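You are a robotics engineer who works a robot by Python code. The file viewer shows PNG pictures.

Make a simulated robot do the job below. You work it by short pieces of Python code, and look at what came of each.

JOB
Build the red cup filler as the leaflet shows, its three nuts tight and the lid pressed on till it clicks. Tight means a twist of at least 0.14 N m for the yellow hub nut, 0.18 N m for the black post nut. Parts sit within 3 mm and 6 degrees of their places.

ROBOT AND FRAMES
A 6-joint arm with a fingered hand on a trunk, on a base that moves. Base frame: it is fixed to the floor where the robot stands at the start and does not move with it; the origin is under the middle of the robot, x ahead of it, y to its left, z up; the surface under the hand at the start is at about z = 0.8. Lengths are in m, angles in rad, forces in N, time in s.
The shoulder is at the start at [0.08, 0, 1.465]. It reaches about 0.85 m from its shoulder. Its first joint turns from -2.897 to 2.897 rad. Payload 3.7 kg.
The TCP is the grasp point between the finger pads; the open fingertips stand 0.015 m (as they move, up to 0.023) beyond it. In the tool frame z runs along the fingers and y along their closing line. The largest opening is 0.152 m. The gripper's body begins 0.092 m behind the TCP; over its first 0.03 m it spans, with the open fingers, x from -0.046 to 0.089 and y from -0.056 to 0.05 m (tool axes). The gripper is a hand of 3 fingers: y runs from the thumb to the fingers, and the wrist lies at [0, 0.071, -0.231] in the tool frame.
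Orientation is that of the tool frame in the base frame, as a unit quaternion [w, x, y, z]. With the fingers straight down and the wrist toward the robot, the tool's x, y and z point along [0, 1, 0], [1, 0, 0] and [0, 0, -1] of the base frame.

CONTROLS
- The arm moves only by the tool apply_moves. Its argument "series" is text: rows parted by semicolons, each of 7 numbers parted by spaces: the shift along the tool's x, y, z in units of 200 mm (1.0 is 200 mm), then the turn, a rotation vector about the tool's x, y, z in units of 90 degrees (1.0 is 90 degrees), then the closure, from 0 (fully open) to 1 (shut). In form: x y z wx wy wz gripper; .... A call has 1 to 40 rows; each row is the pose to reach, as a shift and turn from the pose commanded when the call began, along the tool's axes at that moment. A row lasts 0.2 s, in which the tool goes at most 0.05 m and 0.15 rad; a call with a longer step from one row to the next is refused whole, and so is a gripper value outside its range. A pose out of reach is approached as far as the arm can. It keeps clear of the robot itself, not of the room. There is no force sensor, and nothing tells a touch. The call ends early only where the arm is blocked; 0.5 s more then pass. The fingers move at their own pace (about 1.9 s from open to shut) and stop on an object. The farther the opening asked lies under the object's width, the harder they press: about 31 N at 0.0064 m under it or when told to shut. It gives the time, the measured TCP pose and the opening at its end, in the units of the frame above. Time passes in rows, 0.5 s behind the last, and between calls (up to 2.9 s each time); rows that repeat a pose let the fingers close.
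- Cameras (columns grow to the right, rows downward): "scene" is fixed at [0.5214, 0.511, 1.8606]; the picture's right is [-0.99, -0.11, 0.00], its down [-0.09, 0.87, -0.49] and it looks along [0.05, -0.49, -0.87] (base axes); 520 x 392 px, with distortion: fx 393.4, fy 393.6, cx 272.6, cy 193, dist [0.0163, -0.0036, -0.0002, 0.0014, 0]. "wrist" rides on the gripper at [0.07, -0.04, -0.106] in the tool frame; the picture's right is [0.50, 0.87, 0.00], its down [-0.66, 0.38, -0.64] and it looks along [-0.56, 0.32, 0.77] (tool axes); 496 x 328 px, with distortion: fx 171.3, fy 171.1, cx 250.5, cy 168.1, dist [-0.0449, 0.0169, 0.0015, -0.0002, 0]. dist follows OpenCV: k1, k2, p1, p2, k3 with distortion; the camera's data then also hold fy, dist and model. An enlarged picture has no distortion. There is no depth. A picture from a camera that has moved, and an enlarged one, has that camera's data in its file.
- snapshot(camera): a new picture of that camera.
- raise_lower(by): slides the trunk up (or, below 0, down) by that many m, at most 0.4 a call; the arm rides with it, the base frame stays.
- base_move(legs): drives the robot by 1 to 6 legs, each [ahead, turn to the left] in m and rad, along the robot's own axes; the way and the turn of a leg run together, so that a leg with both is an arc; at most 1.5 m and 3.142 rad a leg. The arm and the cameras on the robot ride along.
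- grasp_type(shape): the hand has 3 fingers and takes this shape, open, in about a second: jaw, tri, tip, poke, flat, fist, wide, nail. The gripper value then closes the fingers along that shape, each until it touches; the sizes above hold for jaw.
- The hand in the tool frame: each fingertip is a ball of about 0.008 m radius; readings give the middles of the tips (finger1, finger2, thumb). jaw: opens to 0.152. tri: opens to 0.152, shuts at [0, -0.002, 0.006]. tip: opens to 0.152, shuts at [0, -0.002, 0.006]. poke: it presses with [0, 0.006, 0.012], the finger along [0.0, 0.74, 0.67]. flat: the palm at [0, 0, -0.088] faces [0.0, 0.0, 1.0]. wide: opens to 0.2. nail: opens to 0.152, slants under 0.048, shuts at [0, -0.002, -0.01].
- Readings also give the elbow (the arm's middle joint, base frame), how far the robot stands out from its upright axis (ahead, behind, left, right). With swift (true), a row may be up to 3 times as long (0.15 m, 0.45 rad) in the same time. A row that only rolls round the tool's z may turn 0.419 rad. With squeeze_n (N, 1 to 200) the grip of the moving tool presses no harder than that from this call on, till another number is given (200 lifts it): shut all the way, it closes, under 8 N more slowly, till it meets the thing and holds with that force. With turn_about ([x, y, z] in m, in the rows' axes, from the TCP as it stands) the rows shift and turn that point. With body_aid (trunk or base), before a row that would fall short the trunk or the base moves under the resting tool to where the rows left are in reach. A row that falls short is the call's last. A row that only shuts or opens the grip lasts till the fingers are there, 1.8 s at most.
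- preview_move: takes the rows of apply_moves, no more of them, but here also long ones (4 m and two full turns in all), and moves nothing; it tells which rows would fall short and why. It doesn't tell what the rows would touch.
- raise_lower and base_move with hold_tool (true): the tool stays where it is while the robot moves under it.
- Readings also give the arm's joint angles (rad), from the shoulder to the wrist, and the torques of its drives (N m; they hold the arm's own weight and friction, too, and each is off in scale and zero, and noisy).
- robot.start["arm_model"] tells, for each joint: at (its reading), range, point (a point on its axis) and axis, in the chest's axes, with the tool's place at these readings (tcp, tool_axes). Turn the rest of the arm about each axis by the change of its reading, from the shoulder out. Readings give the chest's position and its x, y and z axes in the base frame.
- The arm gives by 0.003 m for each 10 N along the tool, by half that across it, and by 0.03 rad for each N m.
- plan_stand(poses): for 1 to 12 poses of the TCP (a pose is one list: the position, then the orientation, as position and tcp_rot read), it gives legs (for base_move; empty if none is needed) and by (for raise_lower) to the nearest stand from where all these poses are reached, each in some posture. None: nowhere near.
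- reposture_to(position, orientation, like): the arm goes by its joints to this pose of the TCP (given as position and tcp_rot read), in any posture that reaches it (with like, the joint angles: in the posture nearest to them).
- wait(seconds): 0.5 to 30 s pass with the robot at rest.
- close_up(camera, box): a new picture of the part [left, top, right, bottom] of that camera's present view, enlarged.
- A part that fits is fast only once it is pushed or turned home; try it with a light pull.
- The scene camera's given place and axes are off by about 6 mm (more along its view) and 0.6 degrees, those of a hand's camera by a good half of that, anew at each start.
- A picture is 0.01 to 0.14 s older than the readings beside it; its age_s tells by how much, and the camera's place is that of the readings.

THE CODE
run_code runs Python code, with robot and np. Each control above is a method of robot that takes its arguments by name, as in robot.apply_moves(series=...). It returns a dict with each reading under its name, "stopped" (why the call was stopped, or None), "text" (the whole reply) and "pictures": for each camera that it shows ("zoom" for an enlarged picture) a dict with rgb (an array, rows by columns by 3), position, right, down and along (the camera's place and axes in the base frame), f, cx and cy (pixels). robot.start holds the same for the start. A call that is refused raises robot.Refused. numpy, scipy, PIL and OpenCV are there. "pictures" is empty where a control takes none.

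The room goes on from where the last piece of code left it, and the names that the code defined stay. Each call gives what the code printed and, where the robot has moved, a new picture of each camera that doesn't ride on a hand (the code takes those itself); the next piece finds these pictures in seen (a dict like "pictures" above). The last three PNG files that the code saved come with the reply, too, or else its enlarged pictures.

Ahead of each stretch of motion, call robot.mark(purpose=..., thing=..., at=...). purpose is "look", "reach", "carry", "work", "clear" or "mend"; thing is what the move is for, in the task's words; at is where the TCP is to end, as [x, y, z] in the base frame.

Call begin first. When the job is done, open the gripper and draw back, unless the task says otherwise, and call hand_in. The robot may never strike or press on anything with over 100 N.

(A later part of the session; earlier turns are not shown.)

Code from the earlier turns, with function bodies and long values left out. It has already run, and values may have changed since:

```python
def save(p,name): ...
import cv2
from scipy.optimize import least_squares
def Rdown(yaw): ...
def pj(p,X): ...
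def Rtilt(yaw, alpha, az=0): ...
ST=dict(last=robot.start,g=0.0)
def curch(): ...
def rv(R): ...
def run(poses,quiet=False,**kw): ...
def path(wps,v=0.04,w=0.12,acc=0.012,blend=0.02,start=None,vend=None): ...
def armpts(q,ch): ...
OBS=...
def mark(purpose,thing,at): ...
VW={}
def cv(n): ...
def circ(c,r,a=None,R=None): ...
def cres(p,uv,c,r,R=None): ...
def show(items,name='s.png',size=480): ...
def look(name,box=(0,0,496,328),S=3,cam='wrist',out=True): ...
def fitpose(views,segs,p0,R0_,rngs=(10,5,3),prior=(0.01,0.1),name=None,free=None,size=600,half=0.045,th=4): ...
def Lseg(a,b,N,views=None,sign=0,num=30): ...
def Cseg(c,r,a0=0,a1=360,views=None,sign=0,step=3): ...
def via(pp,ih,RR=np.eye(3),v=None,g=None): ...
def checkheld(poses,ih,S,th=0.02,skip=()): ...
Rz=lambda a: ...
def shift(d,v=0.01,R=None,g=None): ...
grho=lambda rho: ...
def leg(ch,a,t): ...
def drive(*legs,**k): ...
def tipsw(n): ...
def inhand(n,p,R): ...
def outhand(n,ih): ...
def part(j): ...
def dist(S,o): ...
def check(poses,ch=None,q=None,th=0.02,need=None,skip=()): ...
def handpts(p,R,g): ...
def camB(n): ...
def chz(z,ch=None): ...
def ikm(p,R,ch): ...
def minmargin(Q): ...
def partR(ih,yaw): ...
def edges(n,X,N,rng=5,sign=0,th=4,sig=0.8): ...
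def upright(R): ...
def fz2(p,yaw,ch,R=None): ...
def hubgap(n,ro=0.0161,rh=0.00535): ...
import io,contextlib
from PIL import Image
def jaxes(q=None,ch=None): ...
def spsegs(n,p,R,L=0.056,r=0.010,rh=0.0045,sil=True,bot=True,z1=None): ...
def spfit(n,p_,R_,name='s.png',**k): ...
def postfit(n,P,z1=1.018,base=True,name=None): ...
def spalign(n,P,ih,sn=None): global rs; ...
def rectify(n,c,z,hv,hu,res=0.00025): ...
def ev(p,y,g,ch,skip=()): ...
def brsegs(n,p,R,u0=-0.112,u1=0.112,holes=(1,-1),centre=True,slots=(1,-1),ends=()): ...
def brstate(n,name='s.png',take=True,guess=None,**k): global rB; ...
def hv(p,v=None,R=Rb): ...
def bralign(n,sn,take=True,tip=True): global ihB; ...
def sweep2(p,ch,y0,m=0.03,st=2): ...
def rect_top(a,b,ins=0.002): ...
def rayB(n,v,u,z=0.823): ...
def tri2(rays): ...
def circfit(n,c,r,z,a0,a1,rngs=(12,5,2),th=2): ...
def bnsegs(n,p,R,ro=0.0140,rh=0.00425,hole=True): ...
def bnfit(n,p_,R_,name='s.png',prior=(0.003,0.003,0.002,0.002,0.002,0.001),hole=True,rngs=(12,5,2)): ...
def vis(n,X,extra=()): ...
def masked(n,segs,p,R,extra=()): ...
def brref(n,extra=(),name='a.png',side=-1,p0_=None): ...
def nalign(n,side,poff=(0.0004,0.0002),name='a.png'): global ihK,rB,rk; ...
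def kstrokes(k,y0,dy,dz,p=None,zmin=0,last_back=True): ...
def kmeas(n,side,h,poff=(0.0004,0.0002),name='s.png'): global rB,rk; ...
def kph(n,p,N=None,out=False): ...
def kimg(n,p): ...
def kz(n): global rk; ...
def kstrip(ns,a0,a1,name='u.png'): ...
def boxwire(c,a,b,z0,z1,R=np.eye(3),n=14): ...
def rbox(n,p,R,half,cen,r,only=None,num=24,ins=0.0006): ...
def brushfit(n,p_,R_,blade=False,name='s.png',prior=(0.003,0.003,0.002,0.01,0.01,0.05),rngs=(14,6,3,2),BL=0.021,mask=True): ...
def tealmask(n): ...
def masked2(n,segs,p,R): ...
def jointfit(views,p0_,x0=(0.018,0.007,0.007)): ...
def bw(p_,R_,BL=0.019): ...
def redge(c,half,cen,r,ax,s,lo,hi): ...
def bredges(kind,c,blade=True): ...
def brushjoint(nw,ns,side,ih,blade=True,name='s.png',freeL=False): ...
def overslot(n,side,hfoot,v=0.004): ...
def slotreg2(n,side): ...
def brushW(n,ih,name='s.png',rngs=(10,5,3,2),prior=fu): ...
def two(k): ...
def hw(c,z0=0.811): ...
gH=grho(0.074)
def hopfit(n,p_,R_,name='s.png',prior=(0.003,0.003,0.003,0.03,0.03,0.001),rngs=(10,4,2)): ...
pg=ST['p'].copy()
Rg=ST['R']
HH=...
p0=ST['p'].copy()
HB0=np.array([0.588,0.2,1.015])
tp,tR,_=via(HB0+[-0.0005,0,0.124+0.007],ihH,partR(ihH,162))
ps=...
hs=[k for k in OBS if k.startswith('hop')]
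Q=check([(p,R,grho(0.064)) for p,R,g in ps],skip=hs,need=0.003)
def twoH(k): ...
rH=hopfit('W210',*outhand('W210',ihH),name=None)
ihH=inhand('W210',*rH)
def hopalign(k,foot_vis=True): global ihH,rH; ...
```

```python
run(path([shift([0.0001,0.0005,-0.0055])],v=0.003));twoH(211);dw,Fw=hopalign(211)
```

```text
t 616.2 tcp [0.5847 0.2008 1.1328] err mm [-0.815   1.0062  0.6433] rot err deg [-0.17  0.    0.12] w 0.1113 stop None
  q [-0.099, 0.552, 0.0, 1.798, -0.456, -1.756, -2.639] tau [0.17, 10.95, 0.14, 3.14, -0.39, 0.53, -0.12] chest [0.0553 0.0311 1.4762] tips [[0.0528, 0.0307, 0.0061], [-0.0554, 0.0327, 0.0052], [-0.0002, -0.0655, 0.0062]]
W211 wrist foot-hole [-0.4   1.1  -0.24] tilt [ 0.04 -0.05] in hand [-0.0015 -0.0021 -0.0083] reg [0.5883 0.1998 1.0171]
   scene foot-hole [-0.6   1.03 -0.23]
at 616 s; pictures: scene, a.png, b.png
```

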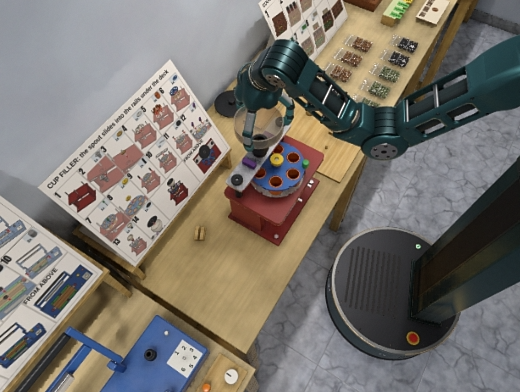

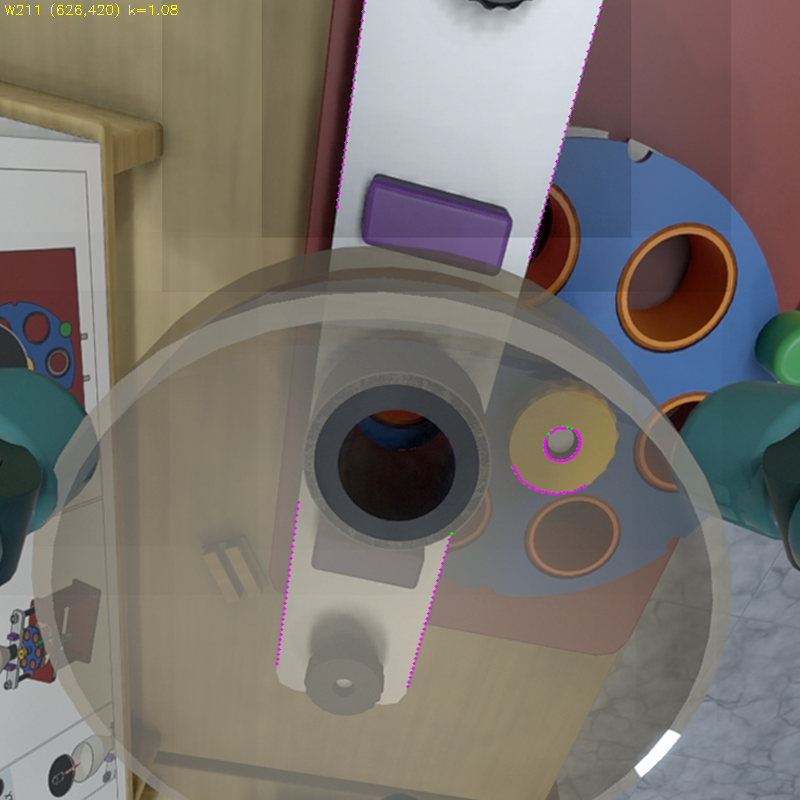

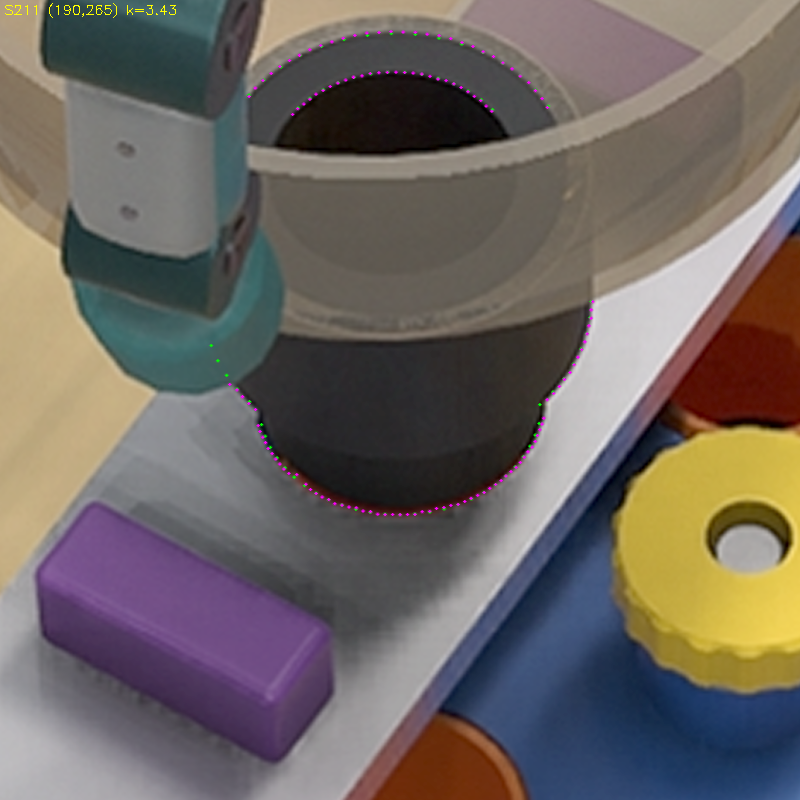

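```python
run(path([shift([0.0004,-0.0002,-0.0008]),shift([0.0004,-0.0002,-0.008])],v=0.003,blend=0));twoH(212);dw,Fw=hopalign(212,foot_vis=False);show([('S212',HB0+[0,0,0.02],0.05)],'s.png',size=600)
```

```text
t 616.9 tcp [0.588 0.199 1.124] err mm [ 2.0418 -0.592  -0.1567] rot err deg [-0.01  0.01  0.13] w 0.1113 stop None
  q [-0.096, 0.539, 0.0, 1.784, -0.452, -1.733, -2.63] tau [-0.24, 10.29, 0.3, 2.99, -0.43, 0.77, -0.11] chest [0.0553 0.031  1.4762] tips [[0.0528, 0.0307, 0.0061], [-0.0554, 0.0327, 0.0052], [-0.0002, -0.0655, 0.0062]]
W212 wrist foot-hole [ 0.5   0.37 -8.19] tilt [0.13 0.09] in hand [-0.0015 -0.0021 -0.0083] reg [0.5888 0.1984 1.0156]
at 617 s; pictures: scene, a.png, s.png
```

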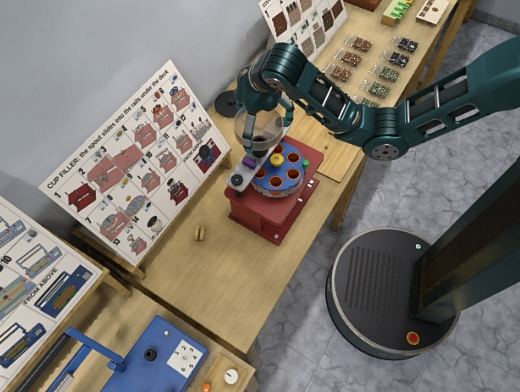

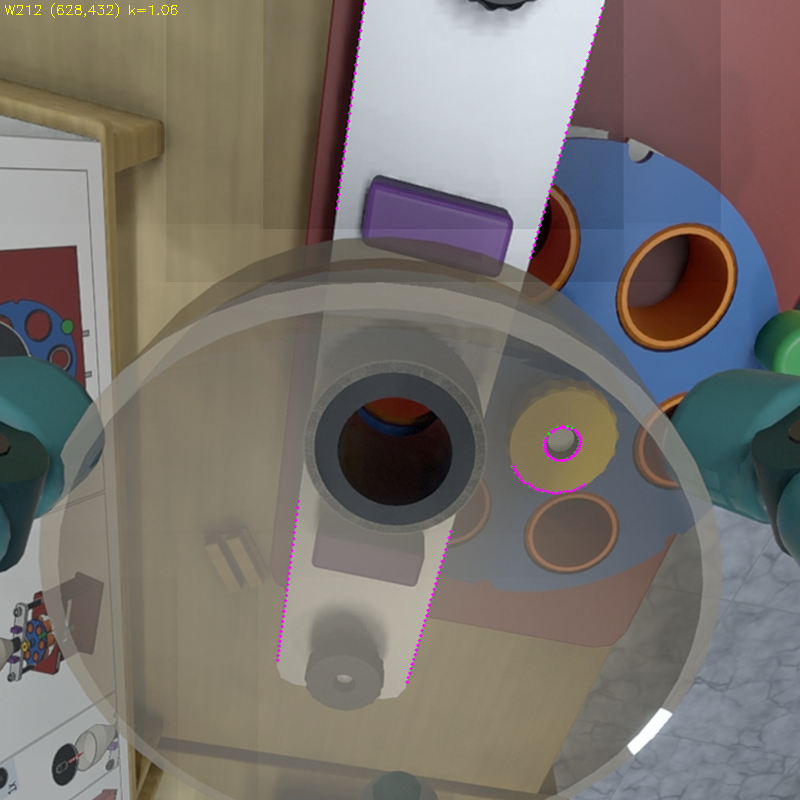

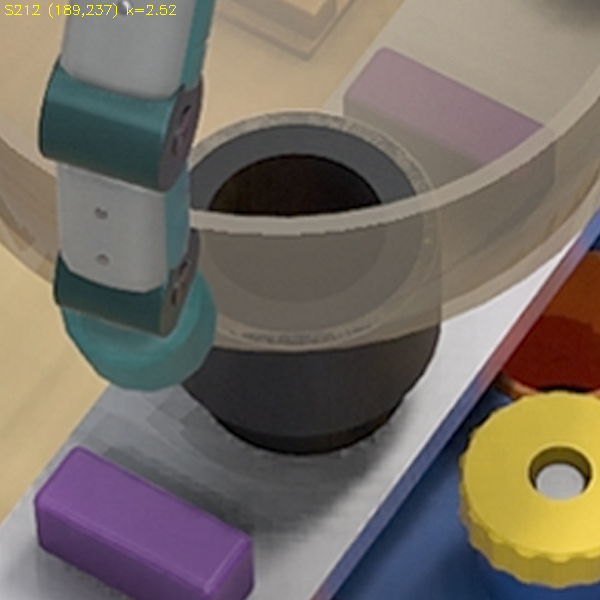

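```python
run(path([shift([-0.0003,0,-0.0142])],v=0.004));twoH(213);dw,Fw=hopalign(213,foot_vis=False);show([('S213',HB0+[0,0,0.02],0.05)],'s.png',size=600)
```

```text
t 618.2 tcp [0.5852 0.1989 1.1099] err mm [-0.4377 -0.7768 -0.0567] rot err deg [-0.01  0.01  0.13] w 0.111 stop None
  q [-0.096, 0.517, 0.0, 1.768, -0.45, -1.695, -2.613] tau [0.11, 9.72, 0.28, 2.82, -0.35, 0.56, -0.07] chest [0.0547 0.0308 1.4762] tips [[0.0528, 0.0307, 0.0061], [-0.0554, 0.0327, 0.0052], [-0.0002, -0.0655, 0.0062]]
W213 wrist foot-hole [ -0.12   0.06 -20.87] tilt [-0.08 -0.08] in hand [-0.0015 -0.0022 -0.0085] reg [0.5882 0.1993 1.0156]
at 618 s; pictures: scene, a.png, s.png
```

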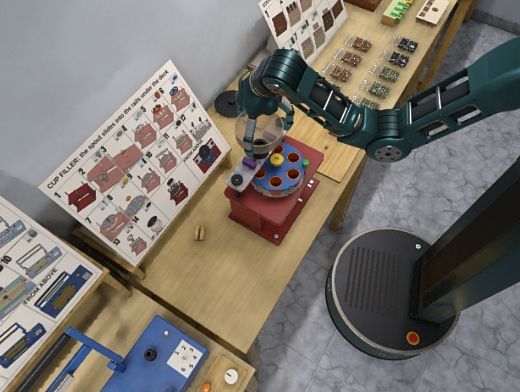

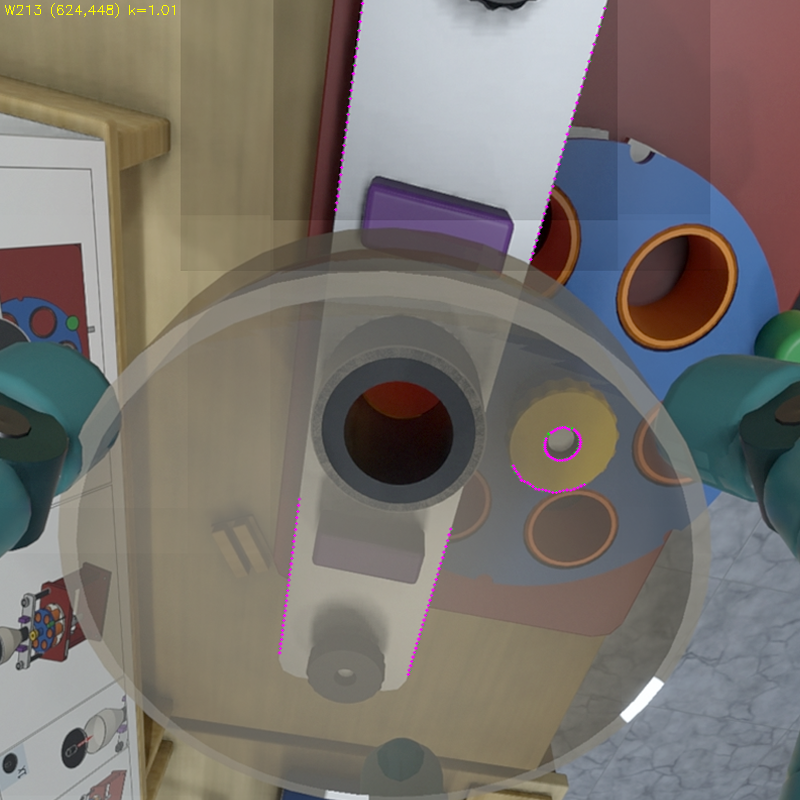

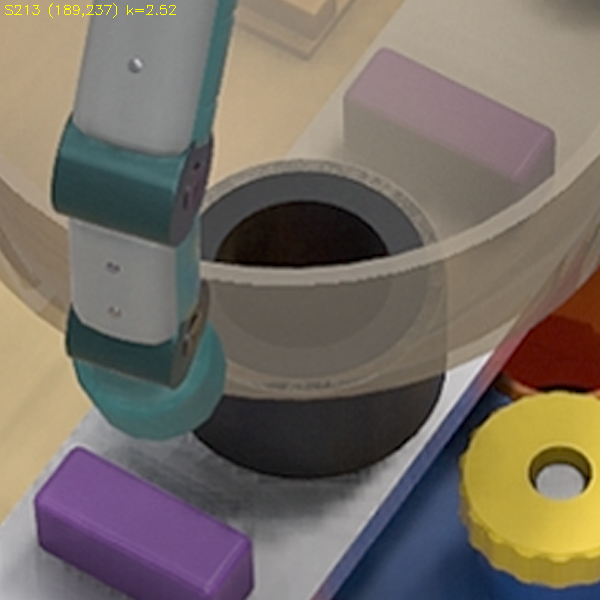

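```python
LC=np.array([0.855,-0.036])
vs=['W206','W144b','W143b','W75b','S78']
def lw(c,zp=0.814,zk=0.83): return [circ(np.r_[c,zp],0.0595,np.radians(np.arange(0,360,5))),circ(np.r_[c,zk],0.011,np.radians(np.arange(0,360,15))),circ(np.r_[c,zp],0.011,np.radians(np.arange(0,360,15)))]
show([(n,np.r_[LC,0.814],0.075,lw(LC)) for n in vs+['W188f']],'s.png',size=600)
print([k for k in VW if k.startswith('W7')])
```

```text
['W7', 'W70', 'W71', 'W72', 'W73', 'W75', 'W75b', 'W76', 'W76b', 'W77', 'W77b', 'W79']
at 618 s; pictures: s.png
```

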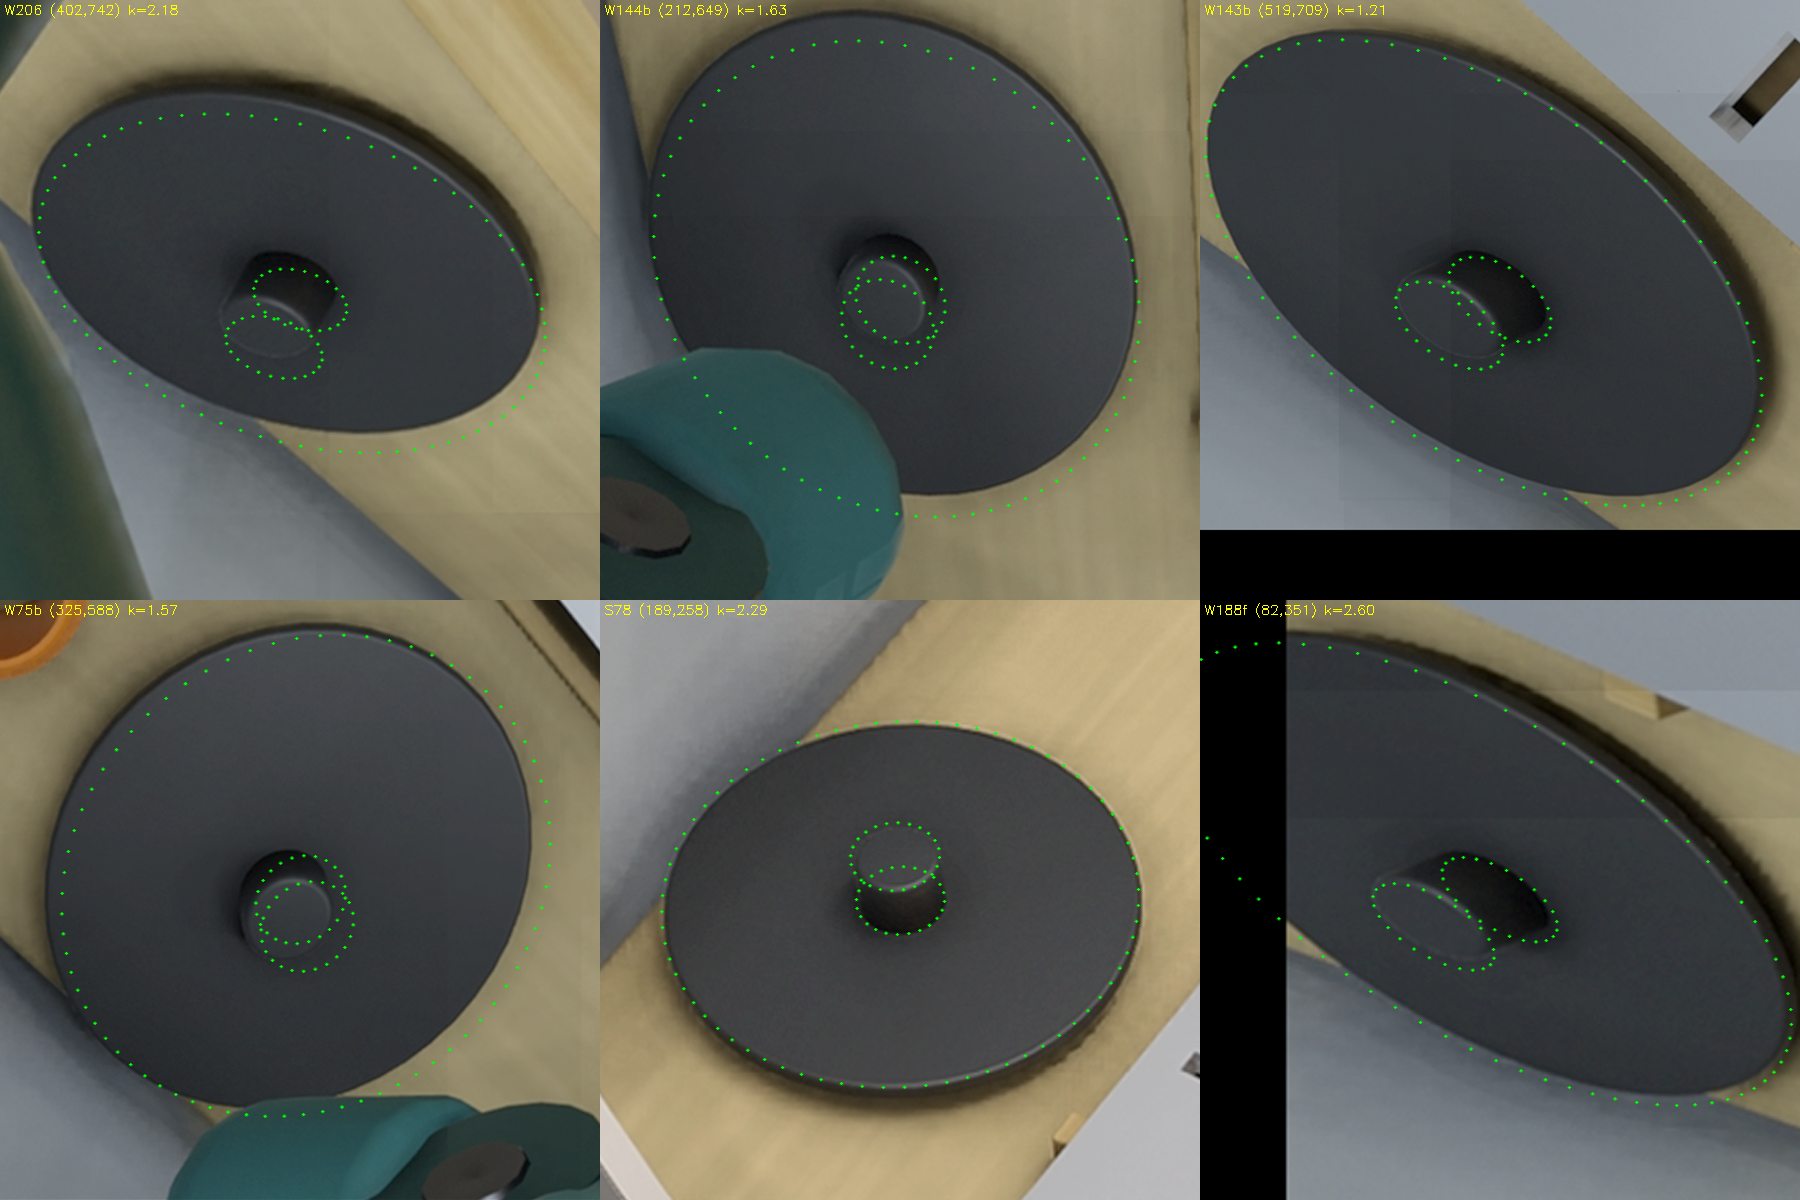

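```python
def multicirc(views,x0,arc,rngs=(14,8,4,2),sign=0):
    x=np.array(x0,float)
    for rg in rngs:
        obs=[]
        for n in views:
            az=np.degrees(np.arctan2(*(camB(n)-x[:3])[[1,0]]));X=circ(x[:3],x[3],np.radians(np.arange(az+arc[0],az+arc[1],3)));e=edges(n,X,(X-x[:3])/x[3],rng=rg,th=3,sign=sign)
            if VW[n]['cam']=='wrist' and len(e): e=e[~tealmask(n)[e[:,1].astype(int),e[:,0].astype(int)]]
            if len(e): obs.append((n,e))
        s=least_squares(lambda x:np.concatenate([cres(cv(n),e,x[:3],x[3]) for n,e in obs]),x,x_scale=1e-3,loss='cauchy');x=s.x
    print(x.round(4),np.median(np.abs(s.fun)).round(2),[(n,len(e)) for n,e in obs]);return x
xl=multicirc(vs+['W188f'],(0.856,-0.040,0.8115,0.0595),(85,275),sign=1)
LC=xl[:2].copy()
show([(n,np.r_[LC,0.818],0.03,lw(LC,xl[2],xl[2]+0.016)) for n in ('W206','W143b','S78')]+[(n,np.r_[LC+0.055*(camB(n)[:2]-LC)/np.linalg.norm(camB(n)[:2]-LC),0.81],0.03,[circ(np.r_[LC,z],r,np.radians(np.arange(0,360,3))) for z,r in ((xl[2],xl[3]),(xl[2]-0.004,xl[3]),(0.8005,0.0545))]) for n in ('W206','W143b','S78')],'s.png',size=600)
cn=curch()
for fw in (0.08,0.10,0.12,0.14):
    c=leg(cn,fw,0);print(fw,c[0][:2].round(3),[(y,fz2(np.r_[LC,0.828],y,c)) for y in (120,135,150)],'place',[(y,round(ikm(np.array([0.588,0.2,1.16]),Rdown(y),c)[1],2)) for y in (160,170,178)],[(y,round(ikm(np.array([0.588,0.2,1.135]),Rdown(y),c)[1],2)) for y in (160,170,178)])
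```

```text
[ 0.8576 -0.0387  0.8093  0.0595] 0.75 [('W206', 64), ('W144b', 17), ('W143b', 47), ('W75b', 44), ('S78', 58), ('W188f', 21)]
0.08 [0.131 0.055] [(120, None), (135, (1.06, 1.09)), (150, (1.06, 1.15))] place [(160, np.float64(0.0)), (170, np.float64(0.03)), (178, np.float64(0.05))] [(160, np.float64(0.08)), (170, np.float64(0.12)), (178, np.float64(0.1))]
0.1 [0.15  0.062] [(120, (1.06, 1.15)), (135, (1.06, 1.21)), (150, (1.06, 1.24))] place [(160, -1), (170, -1), (178, np.float64(0.01))] [(160, np.float64(0.05)), (170, np.float64(0.08)), (178, np.float64(0.09))]
0.12 [0.169 0.068] [(120, (1.06, 1.21)), (135, (1.06, 1.27)), (150, (1.06, 1.27))] place [(160, -1), (170, -1), (178, -1)] [(160, np.float64(0.01)), (170, np.float64(0.05)), (178, np.float64(0.07))]
0.14 [0.188 0.074] [(120, (1.06, 1.27)), (135, (1.06, 1.3)), (150, (1.06, 1.33))] place [(160, -1), (170, -1), (178, -1)] [(160, -1), (170, np.float64(0.02)), (178, np.float64(0.04))]
at 618 s; pictures: s.png
```

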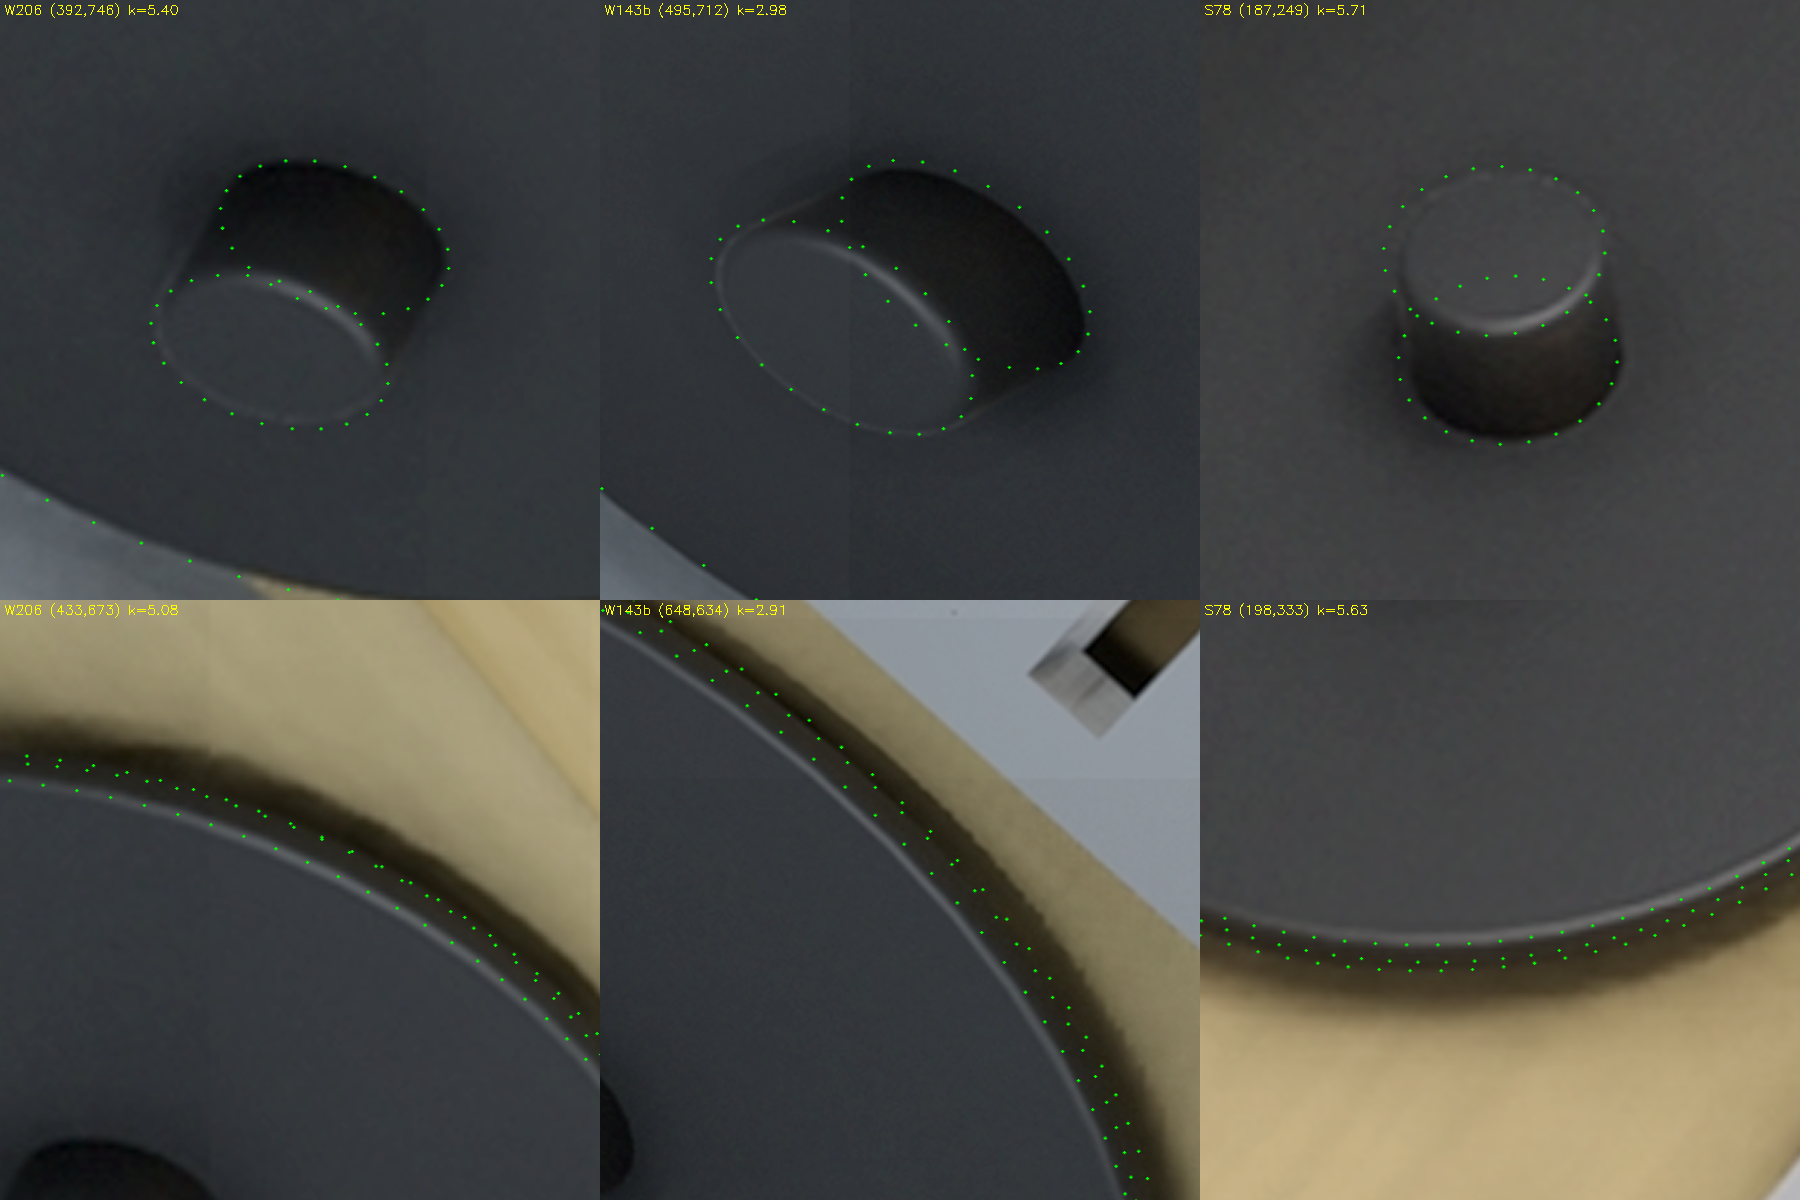

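```python
Image.fromarray(np.vstack([rectify(n,(0.9,-0.06),0.8005,0.05,0.16,0.0003) for n in ('S78','W144','W206','W143f')])).save('r.png')
OBS['lid']=('c',LC.copy(),0.06,0.8,0.810);OBS['knob']=('c',LC.copy(),0.011,0.8,0.826)
for k in [k for k in OBS if k.startswith('hop')]: del OBS[k]
for i,(r,z0,z1) in enumerate([(0.024,1.015,1.04),(0.032,1.04,1.051),(0.04,1.051,1.063),(0.049,1.063,1.075),(0.058,1.075,1.119)]): OBS['hop%d'%i]=('c',HB0[:2].copy(),r,z0,z1)
gL=grho(0.024)
for y in (110,115,120,125,130,135,140,150):
    S=handpts(np.r_[LC,0.8255],Rdown(y),gL);j=(S[:,0]+S[:,3]).argmax();print(y,round((S[j,0]+S[j,3]),4),part(j),S[j,2].round(3),ev(np.r_[LC,0.8255],y,gL,chz(1.22,leg(cn,0.13,0)),skip=('lid','knob','wall','table')))
```

```text
110 0.9054 palm 0.93 (np.float64(0.35), np.float64(0.38), 13, 'nR', 'arm')
115 0.9054 palm 0.93 (np.float64(0.5), np.float64(0.54), -3, 'nR', 'arm')
120 0.9063 palm 0.93 (np.float64(0.6), np.float64(0.63), -13, 'nR', 'arm')
125 0.907 palm 0.93 (np.float64(0.67), np.float64(0.7), -18, 'nR', 'arm')
130 0.9074 palm 0.93 (np.float64(0.65), np.float64(0.76), -20, 'nR', 'arm')
135 0.9083 fing 0.871 (np.float64(0.54), np.float64(0.81), -22, 'bridge', 'arm')
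140 0.9115 fing 0.871 (np.float64(0.44), np.float64(0.84), -23, 'bridge', 'arm')
150 0.917 fing 0.871 (np.float64(0.23), np.float64(0.9), -20, 'bridge', 'arm')
at 618 s; pictures: r.png
```

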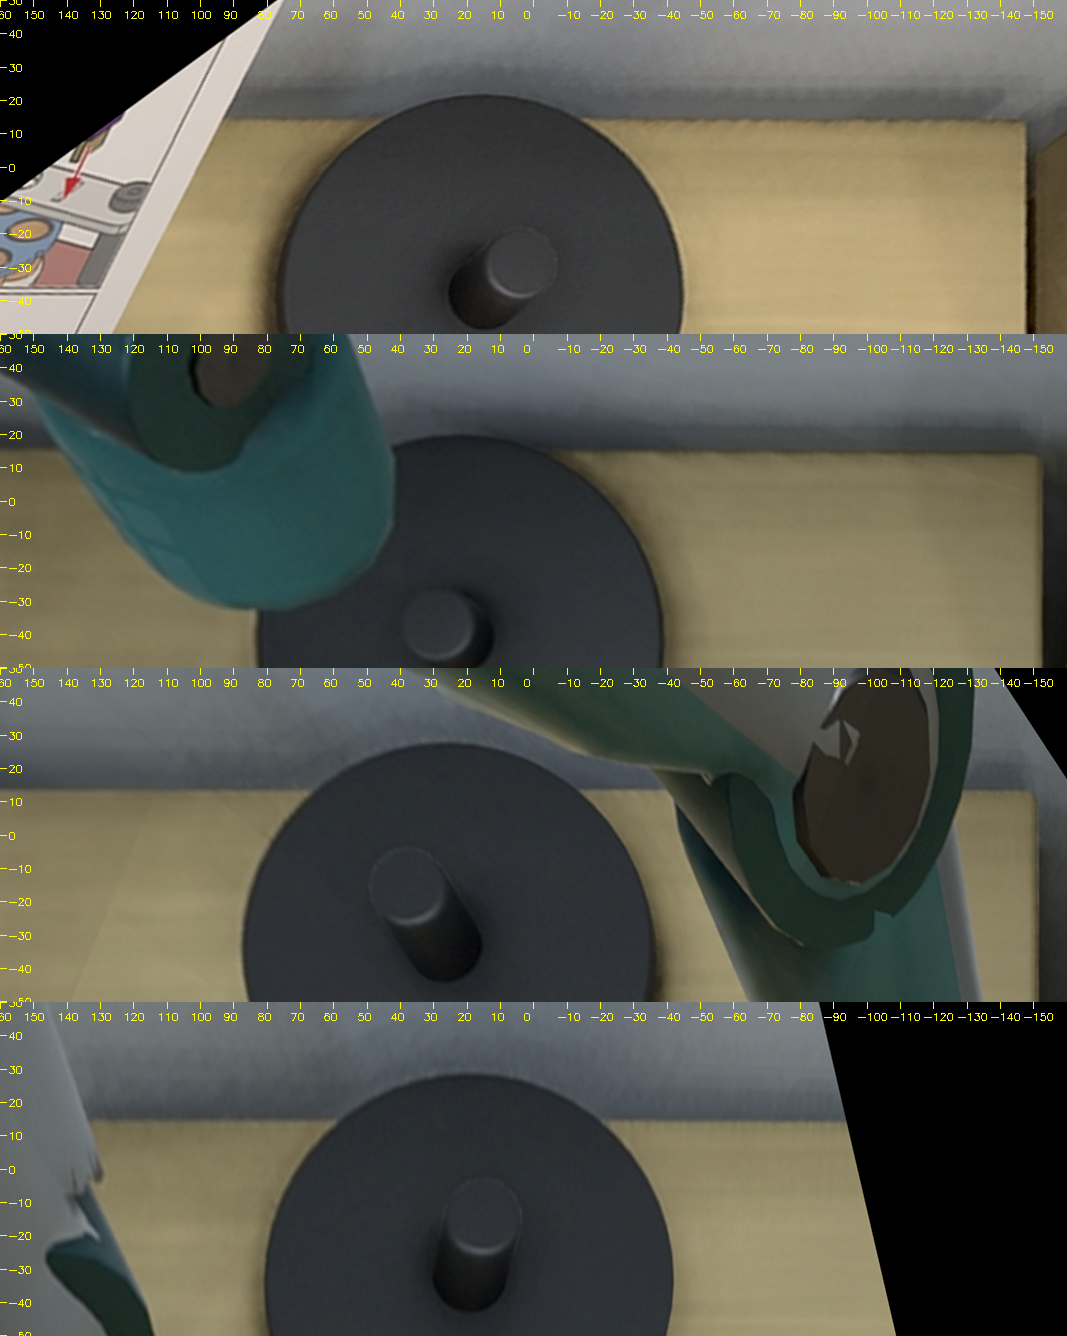

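```python
OBS['wall']=('b',[0.919,-1,0],[1.2,1.4,2])
res=[]
for fw in (0.12,0.14,0.16):
  for t in (0,):
    c=leg(cn,fw,t)
    for z in np.arange(1.24,1.42,0.03):
        for y in (105,120,135):
            for al in (0,5,10,15):
                R=Rtilt(y,al,190) if al else Rdown(y);p=np.r_[LC,0.8255];q,m=ikm(p,R,chz(z,c))
                if m<0.05 or q[3]<0.45: continue
                S=np.r_[handpts(p,R,gL),armpts(q,chz(z,c))]
                dd={n:dist(S,o).min() for n,o in OBS.items() if n not in ('lid','knob','table')};k=min((n for n in dd if n!='wall'),key=dd.get)
                res.append((round(dd[k]*1000),k,round(dd['wall']*1000),fw,round(z,2),y,al,round(m,2),round(q[3],2)))
for al in (0,5,10,15):
    for fw in (0.12,0.14,0.16): print(sorted([r for r in res if r[6]==al and r[3]==fw],reverse=True)[:2])
```

```text
[(-1, 'nR', 11, 0.12, np.float64(1.24), 135, 0, np.float64(0.56), np.float64(0.6))]
[(22, 'nR', 11, 0.14, np.float64(1.3), 135, 0, np.float64(0.46), np.float64(0.49)), (17, 'nR', 13, 0.14, np.float64(1.27), 120, 0, np.float64(0.44), np.float64(0.48))]
[(24, 'nR', 11, 0.16, np.float64(1.33), 135, 0, np.float64(0.53), np.float64(0.56)), (14, 'nR', 13, 0.16, np.float64(1.3), 120, 0, np.float64(0.56), np.float64(0.59))]
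[]
[(2, 'nR', 1, 0.14, np.float64(1.24), 135, 5, np.float64(0.55), np.float64(0.59))]
[(22, 'hop4', 1, 0.16, np.float64(1.3), 135, 5, np.float64(0.45), np.float64(0.49)), (15, 'hop4', 2, 0.16, np.float64(1.27), 120, 5, np.float64(0.42), np.float64(0.46))]
[]
[]
[(2, 'nR', -9, 0.16, np.float64(1.24), 135, 10, np.float64(0.53), np.float64(0.57))]
[]
[]
[]
at 618 s; pictures: none, as the robot has not moved
```

```python
res=[]
for fw in (0.11,0.13,0.15):
    c=leg(cn,fw,0)
    for z in np.arange(1.24,1.44,0.03):
        for y in (120,135):
            for al,az_ in ((0,0),(4,0),(4,45),(8,0),(8,45),(8,80)):
                R=Rtilt(y,al,az_) if al else Rdown(y);p=np.r_[LC,0.8255];q,m=ikm(p,R,chz(z,c))
                if m<0.05 or q[3]<0.45: continue
                S=np.r_[handpts(p,R,gL),armpts(q,chz(z,c))]
                dd={n:dist(S,o).min() for n,o in OBS.items() if n not in ('lid','knob','table')};k=min((n for n in dd if n!='wall'),key=dd.get)
                res.append((round(dd[k]*1000),k,round(dd['wall']*1000),fw,round(float(z),2),y,(al,az_),round(float(m),2),round(float(q[3]),2)))
for al in ((0,0),(4,0),(4,45),(8,0),(8,45),(8,80)):
    for fw in (0.11,0.13,0.15): print(sorted([r for r in res if r[6]==al and r[3]==fw],reverse=True)[:2])
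print(leg(cn,0.15,0)[0],ST['last']['stands out'])
```

```text
[]
[(9, 'nR', 11, 0.13, 1.27, 135, (0, 0), 0.53, 0.57), (4, 'nR', 13, 0.13, 1.24, 120, (0, 0), 0.48, 0.52)]
[(8, 'nR', 11, 0.15, 1.3, 135, (0, 0), 0.62, 0.65), (-1, 'nR', 13, 0.15, 1.27, 120, (0, 0), 0.62, 0.65)]
[(10, 'nR', 14, 0.11, 1.27, 135, (4, 0), 0.45, 0.49), (-9, 'nR', 14, 0.11, 1.24, 135, (4, 0), 0.64, 0.68)]
[(8, 'nR', 14, 0.13, 1.3, 135, (4, 0), 0.56, 0.59), (0, 'nR', 20, 0.13, 1.27, 120, (4, 0), 0.56, 0.6)]
[(10, 'nR', 14, 0.15, 1.33, 135, (4, 0), 0.61, 0.64), (0, 'nR', 20, 0.15, 1.3, 120, (4, 0), 0.64, 0.68)]
[(4, 'nR', 13, 0.11, 1.24, 135, (4, 45), 0.57, 0.6)]
[(23, 'nR', 13, 0.13, 1.3, 135, (4, 45), 0.46, 0.5), (15, 'nR', 18, 0.13, 1.27, 120, (4, 45), 0.47, 0.5)]
[(24, 'nR', 13, 0.15, 1.33, 135, (4, 45), 0.53, 0.56), (13, 'nR', 18, 0.15, 1.3, 120, (4, 45), 0.57, 0.61)]
[(9, 'nR', 17, 0.11, 1.3, 135, (8, 0), 0.46, 0.5), (1, 'nR', 28, 0.11, 1.27, 120, (8, 0), 0.48, 0.52)]
[(11, 'nR', 17, 0.13, 1.33, 135, (8, 0), 0.52, 0.56), (-1, 'nR', 28, 0.13, 1.3, 120, (8, 0), 0.58, 0.61)]
[(17, 'nR', 17, 0.15, 1.36, 135, (8, 0), 0.53, 0.57), (2, 'nR', 28, 0.15, 1.33, 120, (8, 0), 0.62, 0.66)]
[(16, 'nR', 15, 0.11, 1.27, 135, (8, 45), 0.53, 0.57), (8, 'nR', 23, 0.11, 1.24, 120, (8, 45), 0.51, 0.55)]
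[(14, 'nR', 15, 0.13, 1.3, 135, (8, 45), 0.61, 0.65), (4, 'nR', 23, 0.13, 1.27, 120, (8, 45), 0.63, 0.67)]
[(25, 'cradle', 23, 0.15, 1.33, 120, (8, 45), 0.47, 0.51), (17, 'nR', 15, 0.15, 1.33, 135, (8, 45), 0.63, 0.68)]
[]
[(22, 'nR', 12, 0.13, 1.27, 135, (8, 80), 0.55, 0.59), (15, 'nR', 15, 0.13, 1.24, 120, (8, 80), 0.53, 0.56)]
[(28, 'cradle', 15, 0.15, 1.3, 120, (8, 80), 0.42, 0.45), (21, 'nR', 12, 0.15, 1.3, 135, (8, 80), 0.55, 0.67)]
[0.1974 0.0769 1.4762] [0.633, 0.268, 0.304, 0.304]
at 618 s; pictures: none, as the robot has not moved
```

```python
look('S214',(300,130,500,380),S=4,cam='scene',out=False)
im=VW['S214']['rgb'].copy();im=(255*(im/255.)**0.7).astype(np.uint8).copy()
def dot(X,col):
    for u in pj(cv('S214'),np.atleast_2d(X)): cv2.circle(im,(int(u[0]),int(u[1])),2,col,-1)
for v in np.arange(0.3,0.6,0.05):
    for u in np.arange(-0.3,0.01,0.05): dot([v,u,0],(255,255,0))
dot([0.4,-0.2,0],(255,0,0));dot(circ(np.r_[cn[0][:2],0.0],0.268,np.radians(np.arange(0,360,5))),(0,255,0));dot(circ(np.r_[cn[0][:2],0.2],0.268,np.radians(np.arange(0,360,5))),(0,255,255))
Image.fromarray(im).save('a.png')
for fw,t in ((0.13,-0.3),(0.13,-0.5),(0.12,-0.7),(0.14,-0.4)):
    c=leg(cn,fw,t);out=[]
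    for z in np.arange(1.21,1.40,0.03):
        for y in (120,132):
            p=np.r_[LC,0.8255];R=Rdown(y);q,m=ikm(p,R,chz(z,c))
            if m<0.05 or q[3]<0.55: continue
            S=np.r_[handpts(p,R,gL),armpts(q,chz(z,c))]
            dd={n:dist(S,o).min() for n,o in OBS.items() if n not in ('lid','knob','table','wall','cradle')};k=min(dd,key=dd.get);out.append((round(dd[k]*1000),k,round(float(z),2),y,round(float(m),2),round(float(q[3]),2)))
    print(fw,t,c[0][:2].round(3),sorted(out,reverse=True)[:3])
```

```text
0.13 -0.3 [0.183 0.052] [(7, 'nR', 1.27, 132, 0.69, 0.72), (-1, 'nR', 1.24, 120, 0.68, 0.72), (-7, 'bridge', 1.24, 132, 0.67, 0.85)]
0.13 -0.5 [0.183 0.039] [(16, 'nR', 1.27, 132, 0.7, 0.73), (9, 'nR', 1.24, 120, 0.68, 0.72), (4, 'bridge', 1.24, 132, 0.72, 0.86)]
0.12 -0.7 [0.172 0.026] [(22, 'bridge', 1.24, 132, 0.63, 0.66), (17, 'bridge', 1.21, 120, 0.57, 0.61), (14, 'bridge', 1.21, 132, 0.71, 0.78)]
0.14 -0.4 [0.193 0.046] [(19, 'bridge', 1.3, 132, 0.67, 0.7), (10, 'nR', 1.27, 120, 0.68, 0.71), (5, 'nR', 1.27, 132, 0.73, 0.85)]
at 618 s; pictures: a.png
```

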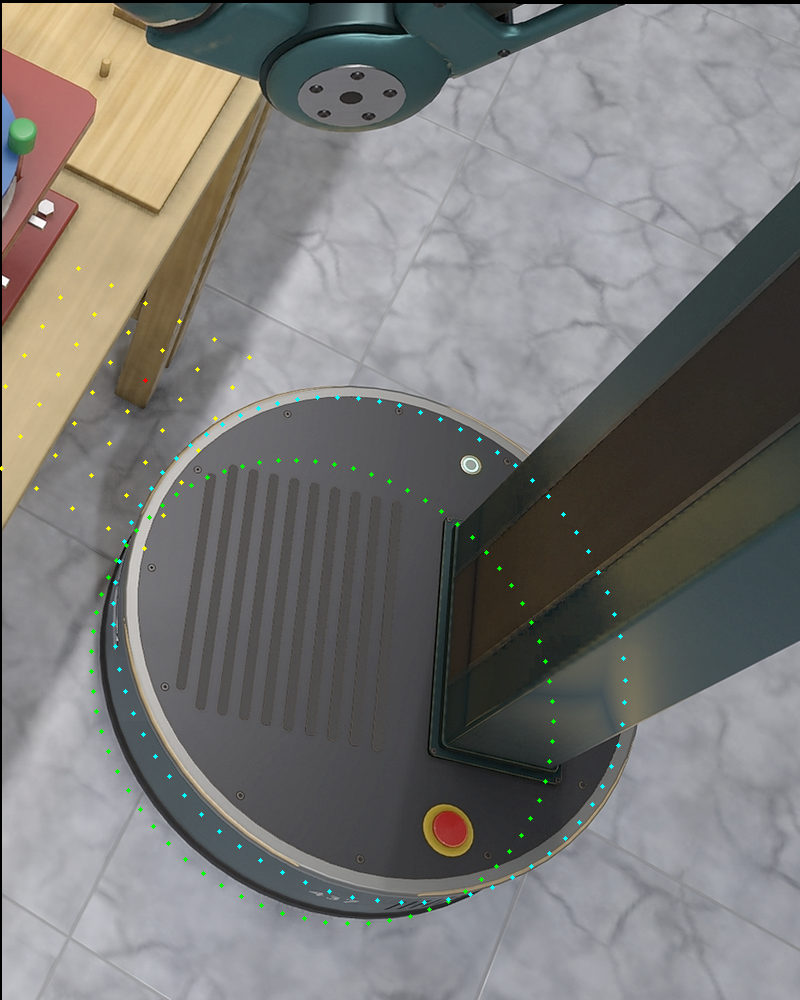

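```python
for fw,t in ((0.15,-0.5),(0.15,-0.7),(0.15,-0.9),(0.14,-0.7)):
    c=leg(leg(cn,fw,0),0,t);out=[]
    for z in np.arange(1.21,1.40,0.01):
        for y in (120,126,132):
            p=np.r_[LC,0.8255];R=Rdown(y);q,m=ikm(p,R,chz(z,c))
            if m<0.05 or q[3]<0.55: continue
            S=np.r_[handpts(p,R,gL),armpts(q,chz(z,c))]
            dd={n:dist(S,o).min() for n,o in OBS.items() if n not in ('lid','knob','table','wall','cradle')};k=min(dd,key=dd.get);out.append((round(dd[k]*1000),k,round(float(z),2),y,round(float(m),2),round(float(q[3]),2)))
    print(fw,t,c[0][:2].round(3),'leg gap',round(np.linalg.norm(c[0][:2]-[0.385,-0.155])-0.27,3),sorted(out,reverse=True)[:3])
    for b in (0.13,0.16):
        c2=leg(c,-b,0);print('     back',b,c2[0][:2].round(3),[(y,round(ikm(np.array([0.588,0.2,1.17]),Rdown(y),c2)[1],2)) for y in (140,150,160,170)])
```

```text
0.15 -0.5 [0.197 0.077] leg gap 0.028 [(26, 'nR', 1.32, 132, 0.55, 0.59), (25, 'nR', 1.31, 126, 0.54, 0.58), (25, 'bridge', 1.3, 120, 0.52, 0.56)]
     back 0.13 [0.07  0.101] [(140, np.float64(0.01)), (150, np.float64(0.06)), (160, np.float64(0.1)), (170, np.float64(0.13))]
     back 0.16 [0.04  0.107] [(140, np.float64(0.08)), (150, np.float64(0.13)), (160, np.float64(0.17)), (170, np.float64(0.15))]
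0.15 -0.7 [0.197 0.077] leg gap 0.028 [(25, 'bridge', 1.31, 132, 0.58, 0.61), (24, 'bridge', 1.3, 126, 0.56, 0.6), (24, 'bridge', 1.29, 120, 0.53, 0.57)]
     back 0.13 [0.077 0.126] [(140, np.float64(0.01)), (150, np.float64(0.05)), (160, np.float64(0.09)), (170, np.float64(0.12))]
     back 0.16 [0.049 0.137] [(140, np.float64(0.07)), (150, np.float64(0.12)), (160, np.float64(0.15)), (170, np.float64(0.13))]
0.15 -0.9 [0.197 0.077] leg gap 0.028 [(29, 'bridge', 1.3, 132, 0.54, 0.58), (27, 'bridge', 1.29, 126, 0.52, 0.55), (22, 'bridge', 1.29, 132, 0.61, 0.65)]
     back 0.13 [0.089 0.149] [(140, -1), (150, np.float64(0.04)), (160, np.float64(0.08)), (170, np.float64(0.11))]
     back 0.16 [0.064 0.166] [(140, np.float64(0.06)), (150, np.float64(0.1)), (160, np.float64(0.14)), (170, np.float64(0.1))]
0.14 -0.7 [0.188 0.074] leg gap 0.032 [(22, 'bridge', 1.29, 132, 0.57, 0.61), (21, 'bridge', 1.28, 126, 0.55, 0.58), (15, 'nR', 1.28, 132, 0.64, 0.67)]
     back 0.13 [0.068 0.123] [(140, np.float64(0.03)), (150, np.float64(0.07)), (160, np.float64(0.11)), (170, np.float64(0.14))]
     back 0.16 [0.04  0.134] [(140, np.float64(0.09)), (150, np.float64(0.14)), (160, np.float64(0.18)), (170, np.float64(0.14))]
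at 618 s; pictures: none, as the robot has not moved
```

```python
def allclr(p,R,g,c,skip=('lid','knob','table','cradle')):
    q,m=ikm(p,R,c);S=np.r_[handpts(p,R,g),armpts(q,c)]
    dd={n:dist(S,o).min() for n,o in OBS.items() if n not in skip};return {n:round(v*1000) for n,v in dd.items() if v<0.04},round(float(m),2),round(float(q[3]),2)
c1=leg(cn,0.15,0);pL=np.r_[LC,0.8255]
for zt,y,al in ((1.315,132,0),(1.325,134,0),(1.33,128,4),(1.335,130,4)):
    R=Rtilt(y,al,50) if al else Rdown(y)
    print(zt,y,al)
    for dz,dzt in ((0,0),(0.022,0),(0.022,0.05),(0.022,0.1),(0.022,1.476-zt)):
        print('   ',dz,round(dzt,3),allclr(pL+[0,0,dz+dzt],R,gL,chz(zt+dzt,c1)))
    for b in (0.05,0.1,0.15): print('    back',b,allclr(pL+[0,0,0.022+1.476-zt]+leg(c1,-b,0)[0]-c1[0],R,gL,chz(1.476,leg(c1,-b,0))))
```

```text
1.315 132 0
    0 0 ({'postR': 35, 'wall': 11, 'bridge': 28, 'nR': 27, 'hop4': 26}, 0.45, 0.49)
    0.022 0 ({'postR': 30, 'wall': 11, 'bridge': 25, 'nR': 22, 'hop4': 25}, 0.63, 0.67)
    0.022 0.05 ({'wall': 11, 'hop4': 40}, 0.63, 0.67)
    0.022 0.1 ({'wall': 11}, 0.63, 0.67)
    0.022 0.161 ({'wall': 11}, 0.63, 0.67)
    back 0.05 ({}, 0.63, 0.67)
    back 0.1 ({}, 0.63, 0.67)
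    back 0.15 ({}, 0.63, 0.67)
1.325 134 0
    0 0 ({'wall': 11, 'bridge': 40, 'nR': 37, 'hop4': 32}, 0.35, 0.39)
    0.022 0 ({'postR': 37, 'wall': 11, 'bridge': 32, 'nR': 29, 'hop4': 27}, 0.59, 0.62)
    0.022 0.05 ({'wall': 11}, 0.59, 0.62)
    0.022 0.1 ({'wall': 11}, 0.59, 0.62)
    0.022 0.151 ({'wall': 11}, 0.59, 0.62)
    back 0.05 ({}, 0.59, 0.62)
    back 0.1 ({}, 0.59, 0.62)
    back 0.15 ({}, 0.59, 0.62)
1.33 128 4
    0 0 ({'wall': 16, 'bridge': 39, 'nR': 36, 'hop4': 35}, 0.39, 0.43)
    0.022 0 ({'postR': 38, 'wall': 16, 'bridge': 33, 'nR': 30, 'hop4': 32}, 0.61, 0.64)
    0.022 0.05 ({'wall': 16}, 0.61, 0.64)
    0.022 0.1 ({'wall': 16}, 0.61, 0.64)
    0.022 0.146 ({'wall': 16}, 0.61, 0.64)
    back 0.05 ({}, 0.61, 0.64)
    back 0.1 ({}, 0.61, 0.64)
    back 0.15 ({}, 0.61, 0.64)
1.335 130 4
    0 0 ({'wall': 16, 'hop4': 39}, 0.35, 0.39)
    0.022 0 ({'wall': 16, 'bridge': 35, 'nR': 32, 'hop4': 33}, 0.6, 0.63)
    0.022 0.05 ({'wall': 16}, 0.6, 0.63)
    0.022 0.1 ({'wall': 16}, 0.6, 0.63)
    0.022 0.141 ({'wall': 16}, 0.6, 0.63)
    back 0.05 ({}, 0.6, 0.63)
    back 0.1 ({}, 0.6, 0.63)
    back 0.15 ({}, 0.6, 0.63)
at 618 s; pictures: none, as the robot has not moved
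```

```python
cn=curch();c1=leg(cn,0.15,0);dB=c1[0]-cn[0];ZT=1.318
p0=ST['p'].copy();ps0=[(p0,ST['R'],gH)]
ps=path([(p0+[0,0,0.042],None,gH,0.02)],start=ps0[-1])
Q=check(ps0+ps,skip=('hop4',));assert minmargin(Q)>0.03
mark('clear','hopper',p0+[0,0,0.042]);run(ps0+ps,quiet=True)
look('W215',(90,0,410,260),S=4,out=False);rH=hopfit('W215',np.array([0.588,0.1995,1.1185]),np.eye(3),name='a.png')
assert np.degrees(np.linalg.norm(rH[1][:2,2]))<1.5
pA=pL+[-0.001,0,0.026+cn[0][2]-ZT]-dB
ps=path([(np.array([0.625,0.05,1.158]),Rdown(148),grho(0.05)),(pA+[-0.02,0.02,0.08],Rdown(134),gL),(pA,Rdown(132),gL)],v=0.04,blend=0.025)
Q=check(ps,need=0.008,th=0.04);print(minmargin(Q),len(ps));assert minmargin(Q)>0.03
mark('reach','black lid',pL);run(ps,quiet=True)
drive((0.15,0))
look('W216',S=3);print(tipsw('W216')[0],ST['p'])
```

```text
rows 5 ik err 1e-05 limit margin 0.202 max step 0.04 end q [-0.1   0.58  0.    1.82 -0.46 -1.8  -2.67]
  near: {}
fit [0.5881 0.1986 1.1188] rot deg [ 0.04 -0.04 -0.  ] med res 0.14 n 450
rows 13 ik err 2e-05 limit margin 0.198 max step 0.18 end q [ 0.48  0.86  0.    0.69 -0.49 -1.03 -2.32]
  near: {'hop4': (18.2, 1, 'fing')}
0.19846855014819886 13
t 625.5 tcp [ 0.8544 -0.0396  1.012 ] err mm [0.424  0.0133 2.8897] rot err deg [-0.08 -0.02 -0.03] w 0.0314 stop None
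  q [0.471, 0.864, 0.0, 0.693, -0.49, -1.035, -2.323] tau [-0.45, 13.44, 0.36, 3.33, -0.33, 0.41, -0.16] chest [0.194  0.0756 1.4741] tips [[0.021, 0.0121, 0.0058], [-0.0218, 0.0111, 0.0058], [-0.0001, -0.0249, 0.0061]]
[0.2096, -0.0101, -0.121] [0.2078, -0.0129, 1.4741] [[0.9927, -0.1207, 0.0027], [0.1207, 0.9927, 0.0001], [-0.0027, 0.0002, 1.0]]
[ 0.8545 -0.0397  1.0125] [ 0.854  -0.0396  1.0091]
at 626 s; pictures: scene, a.png, W216.png
```

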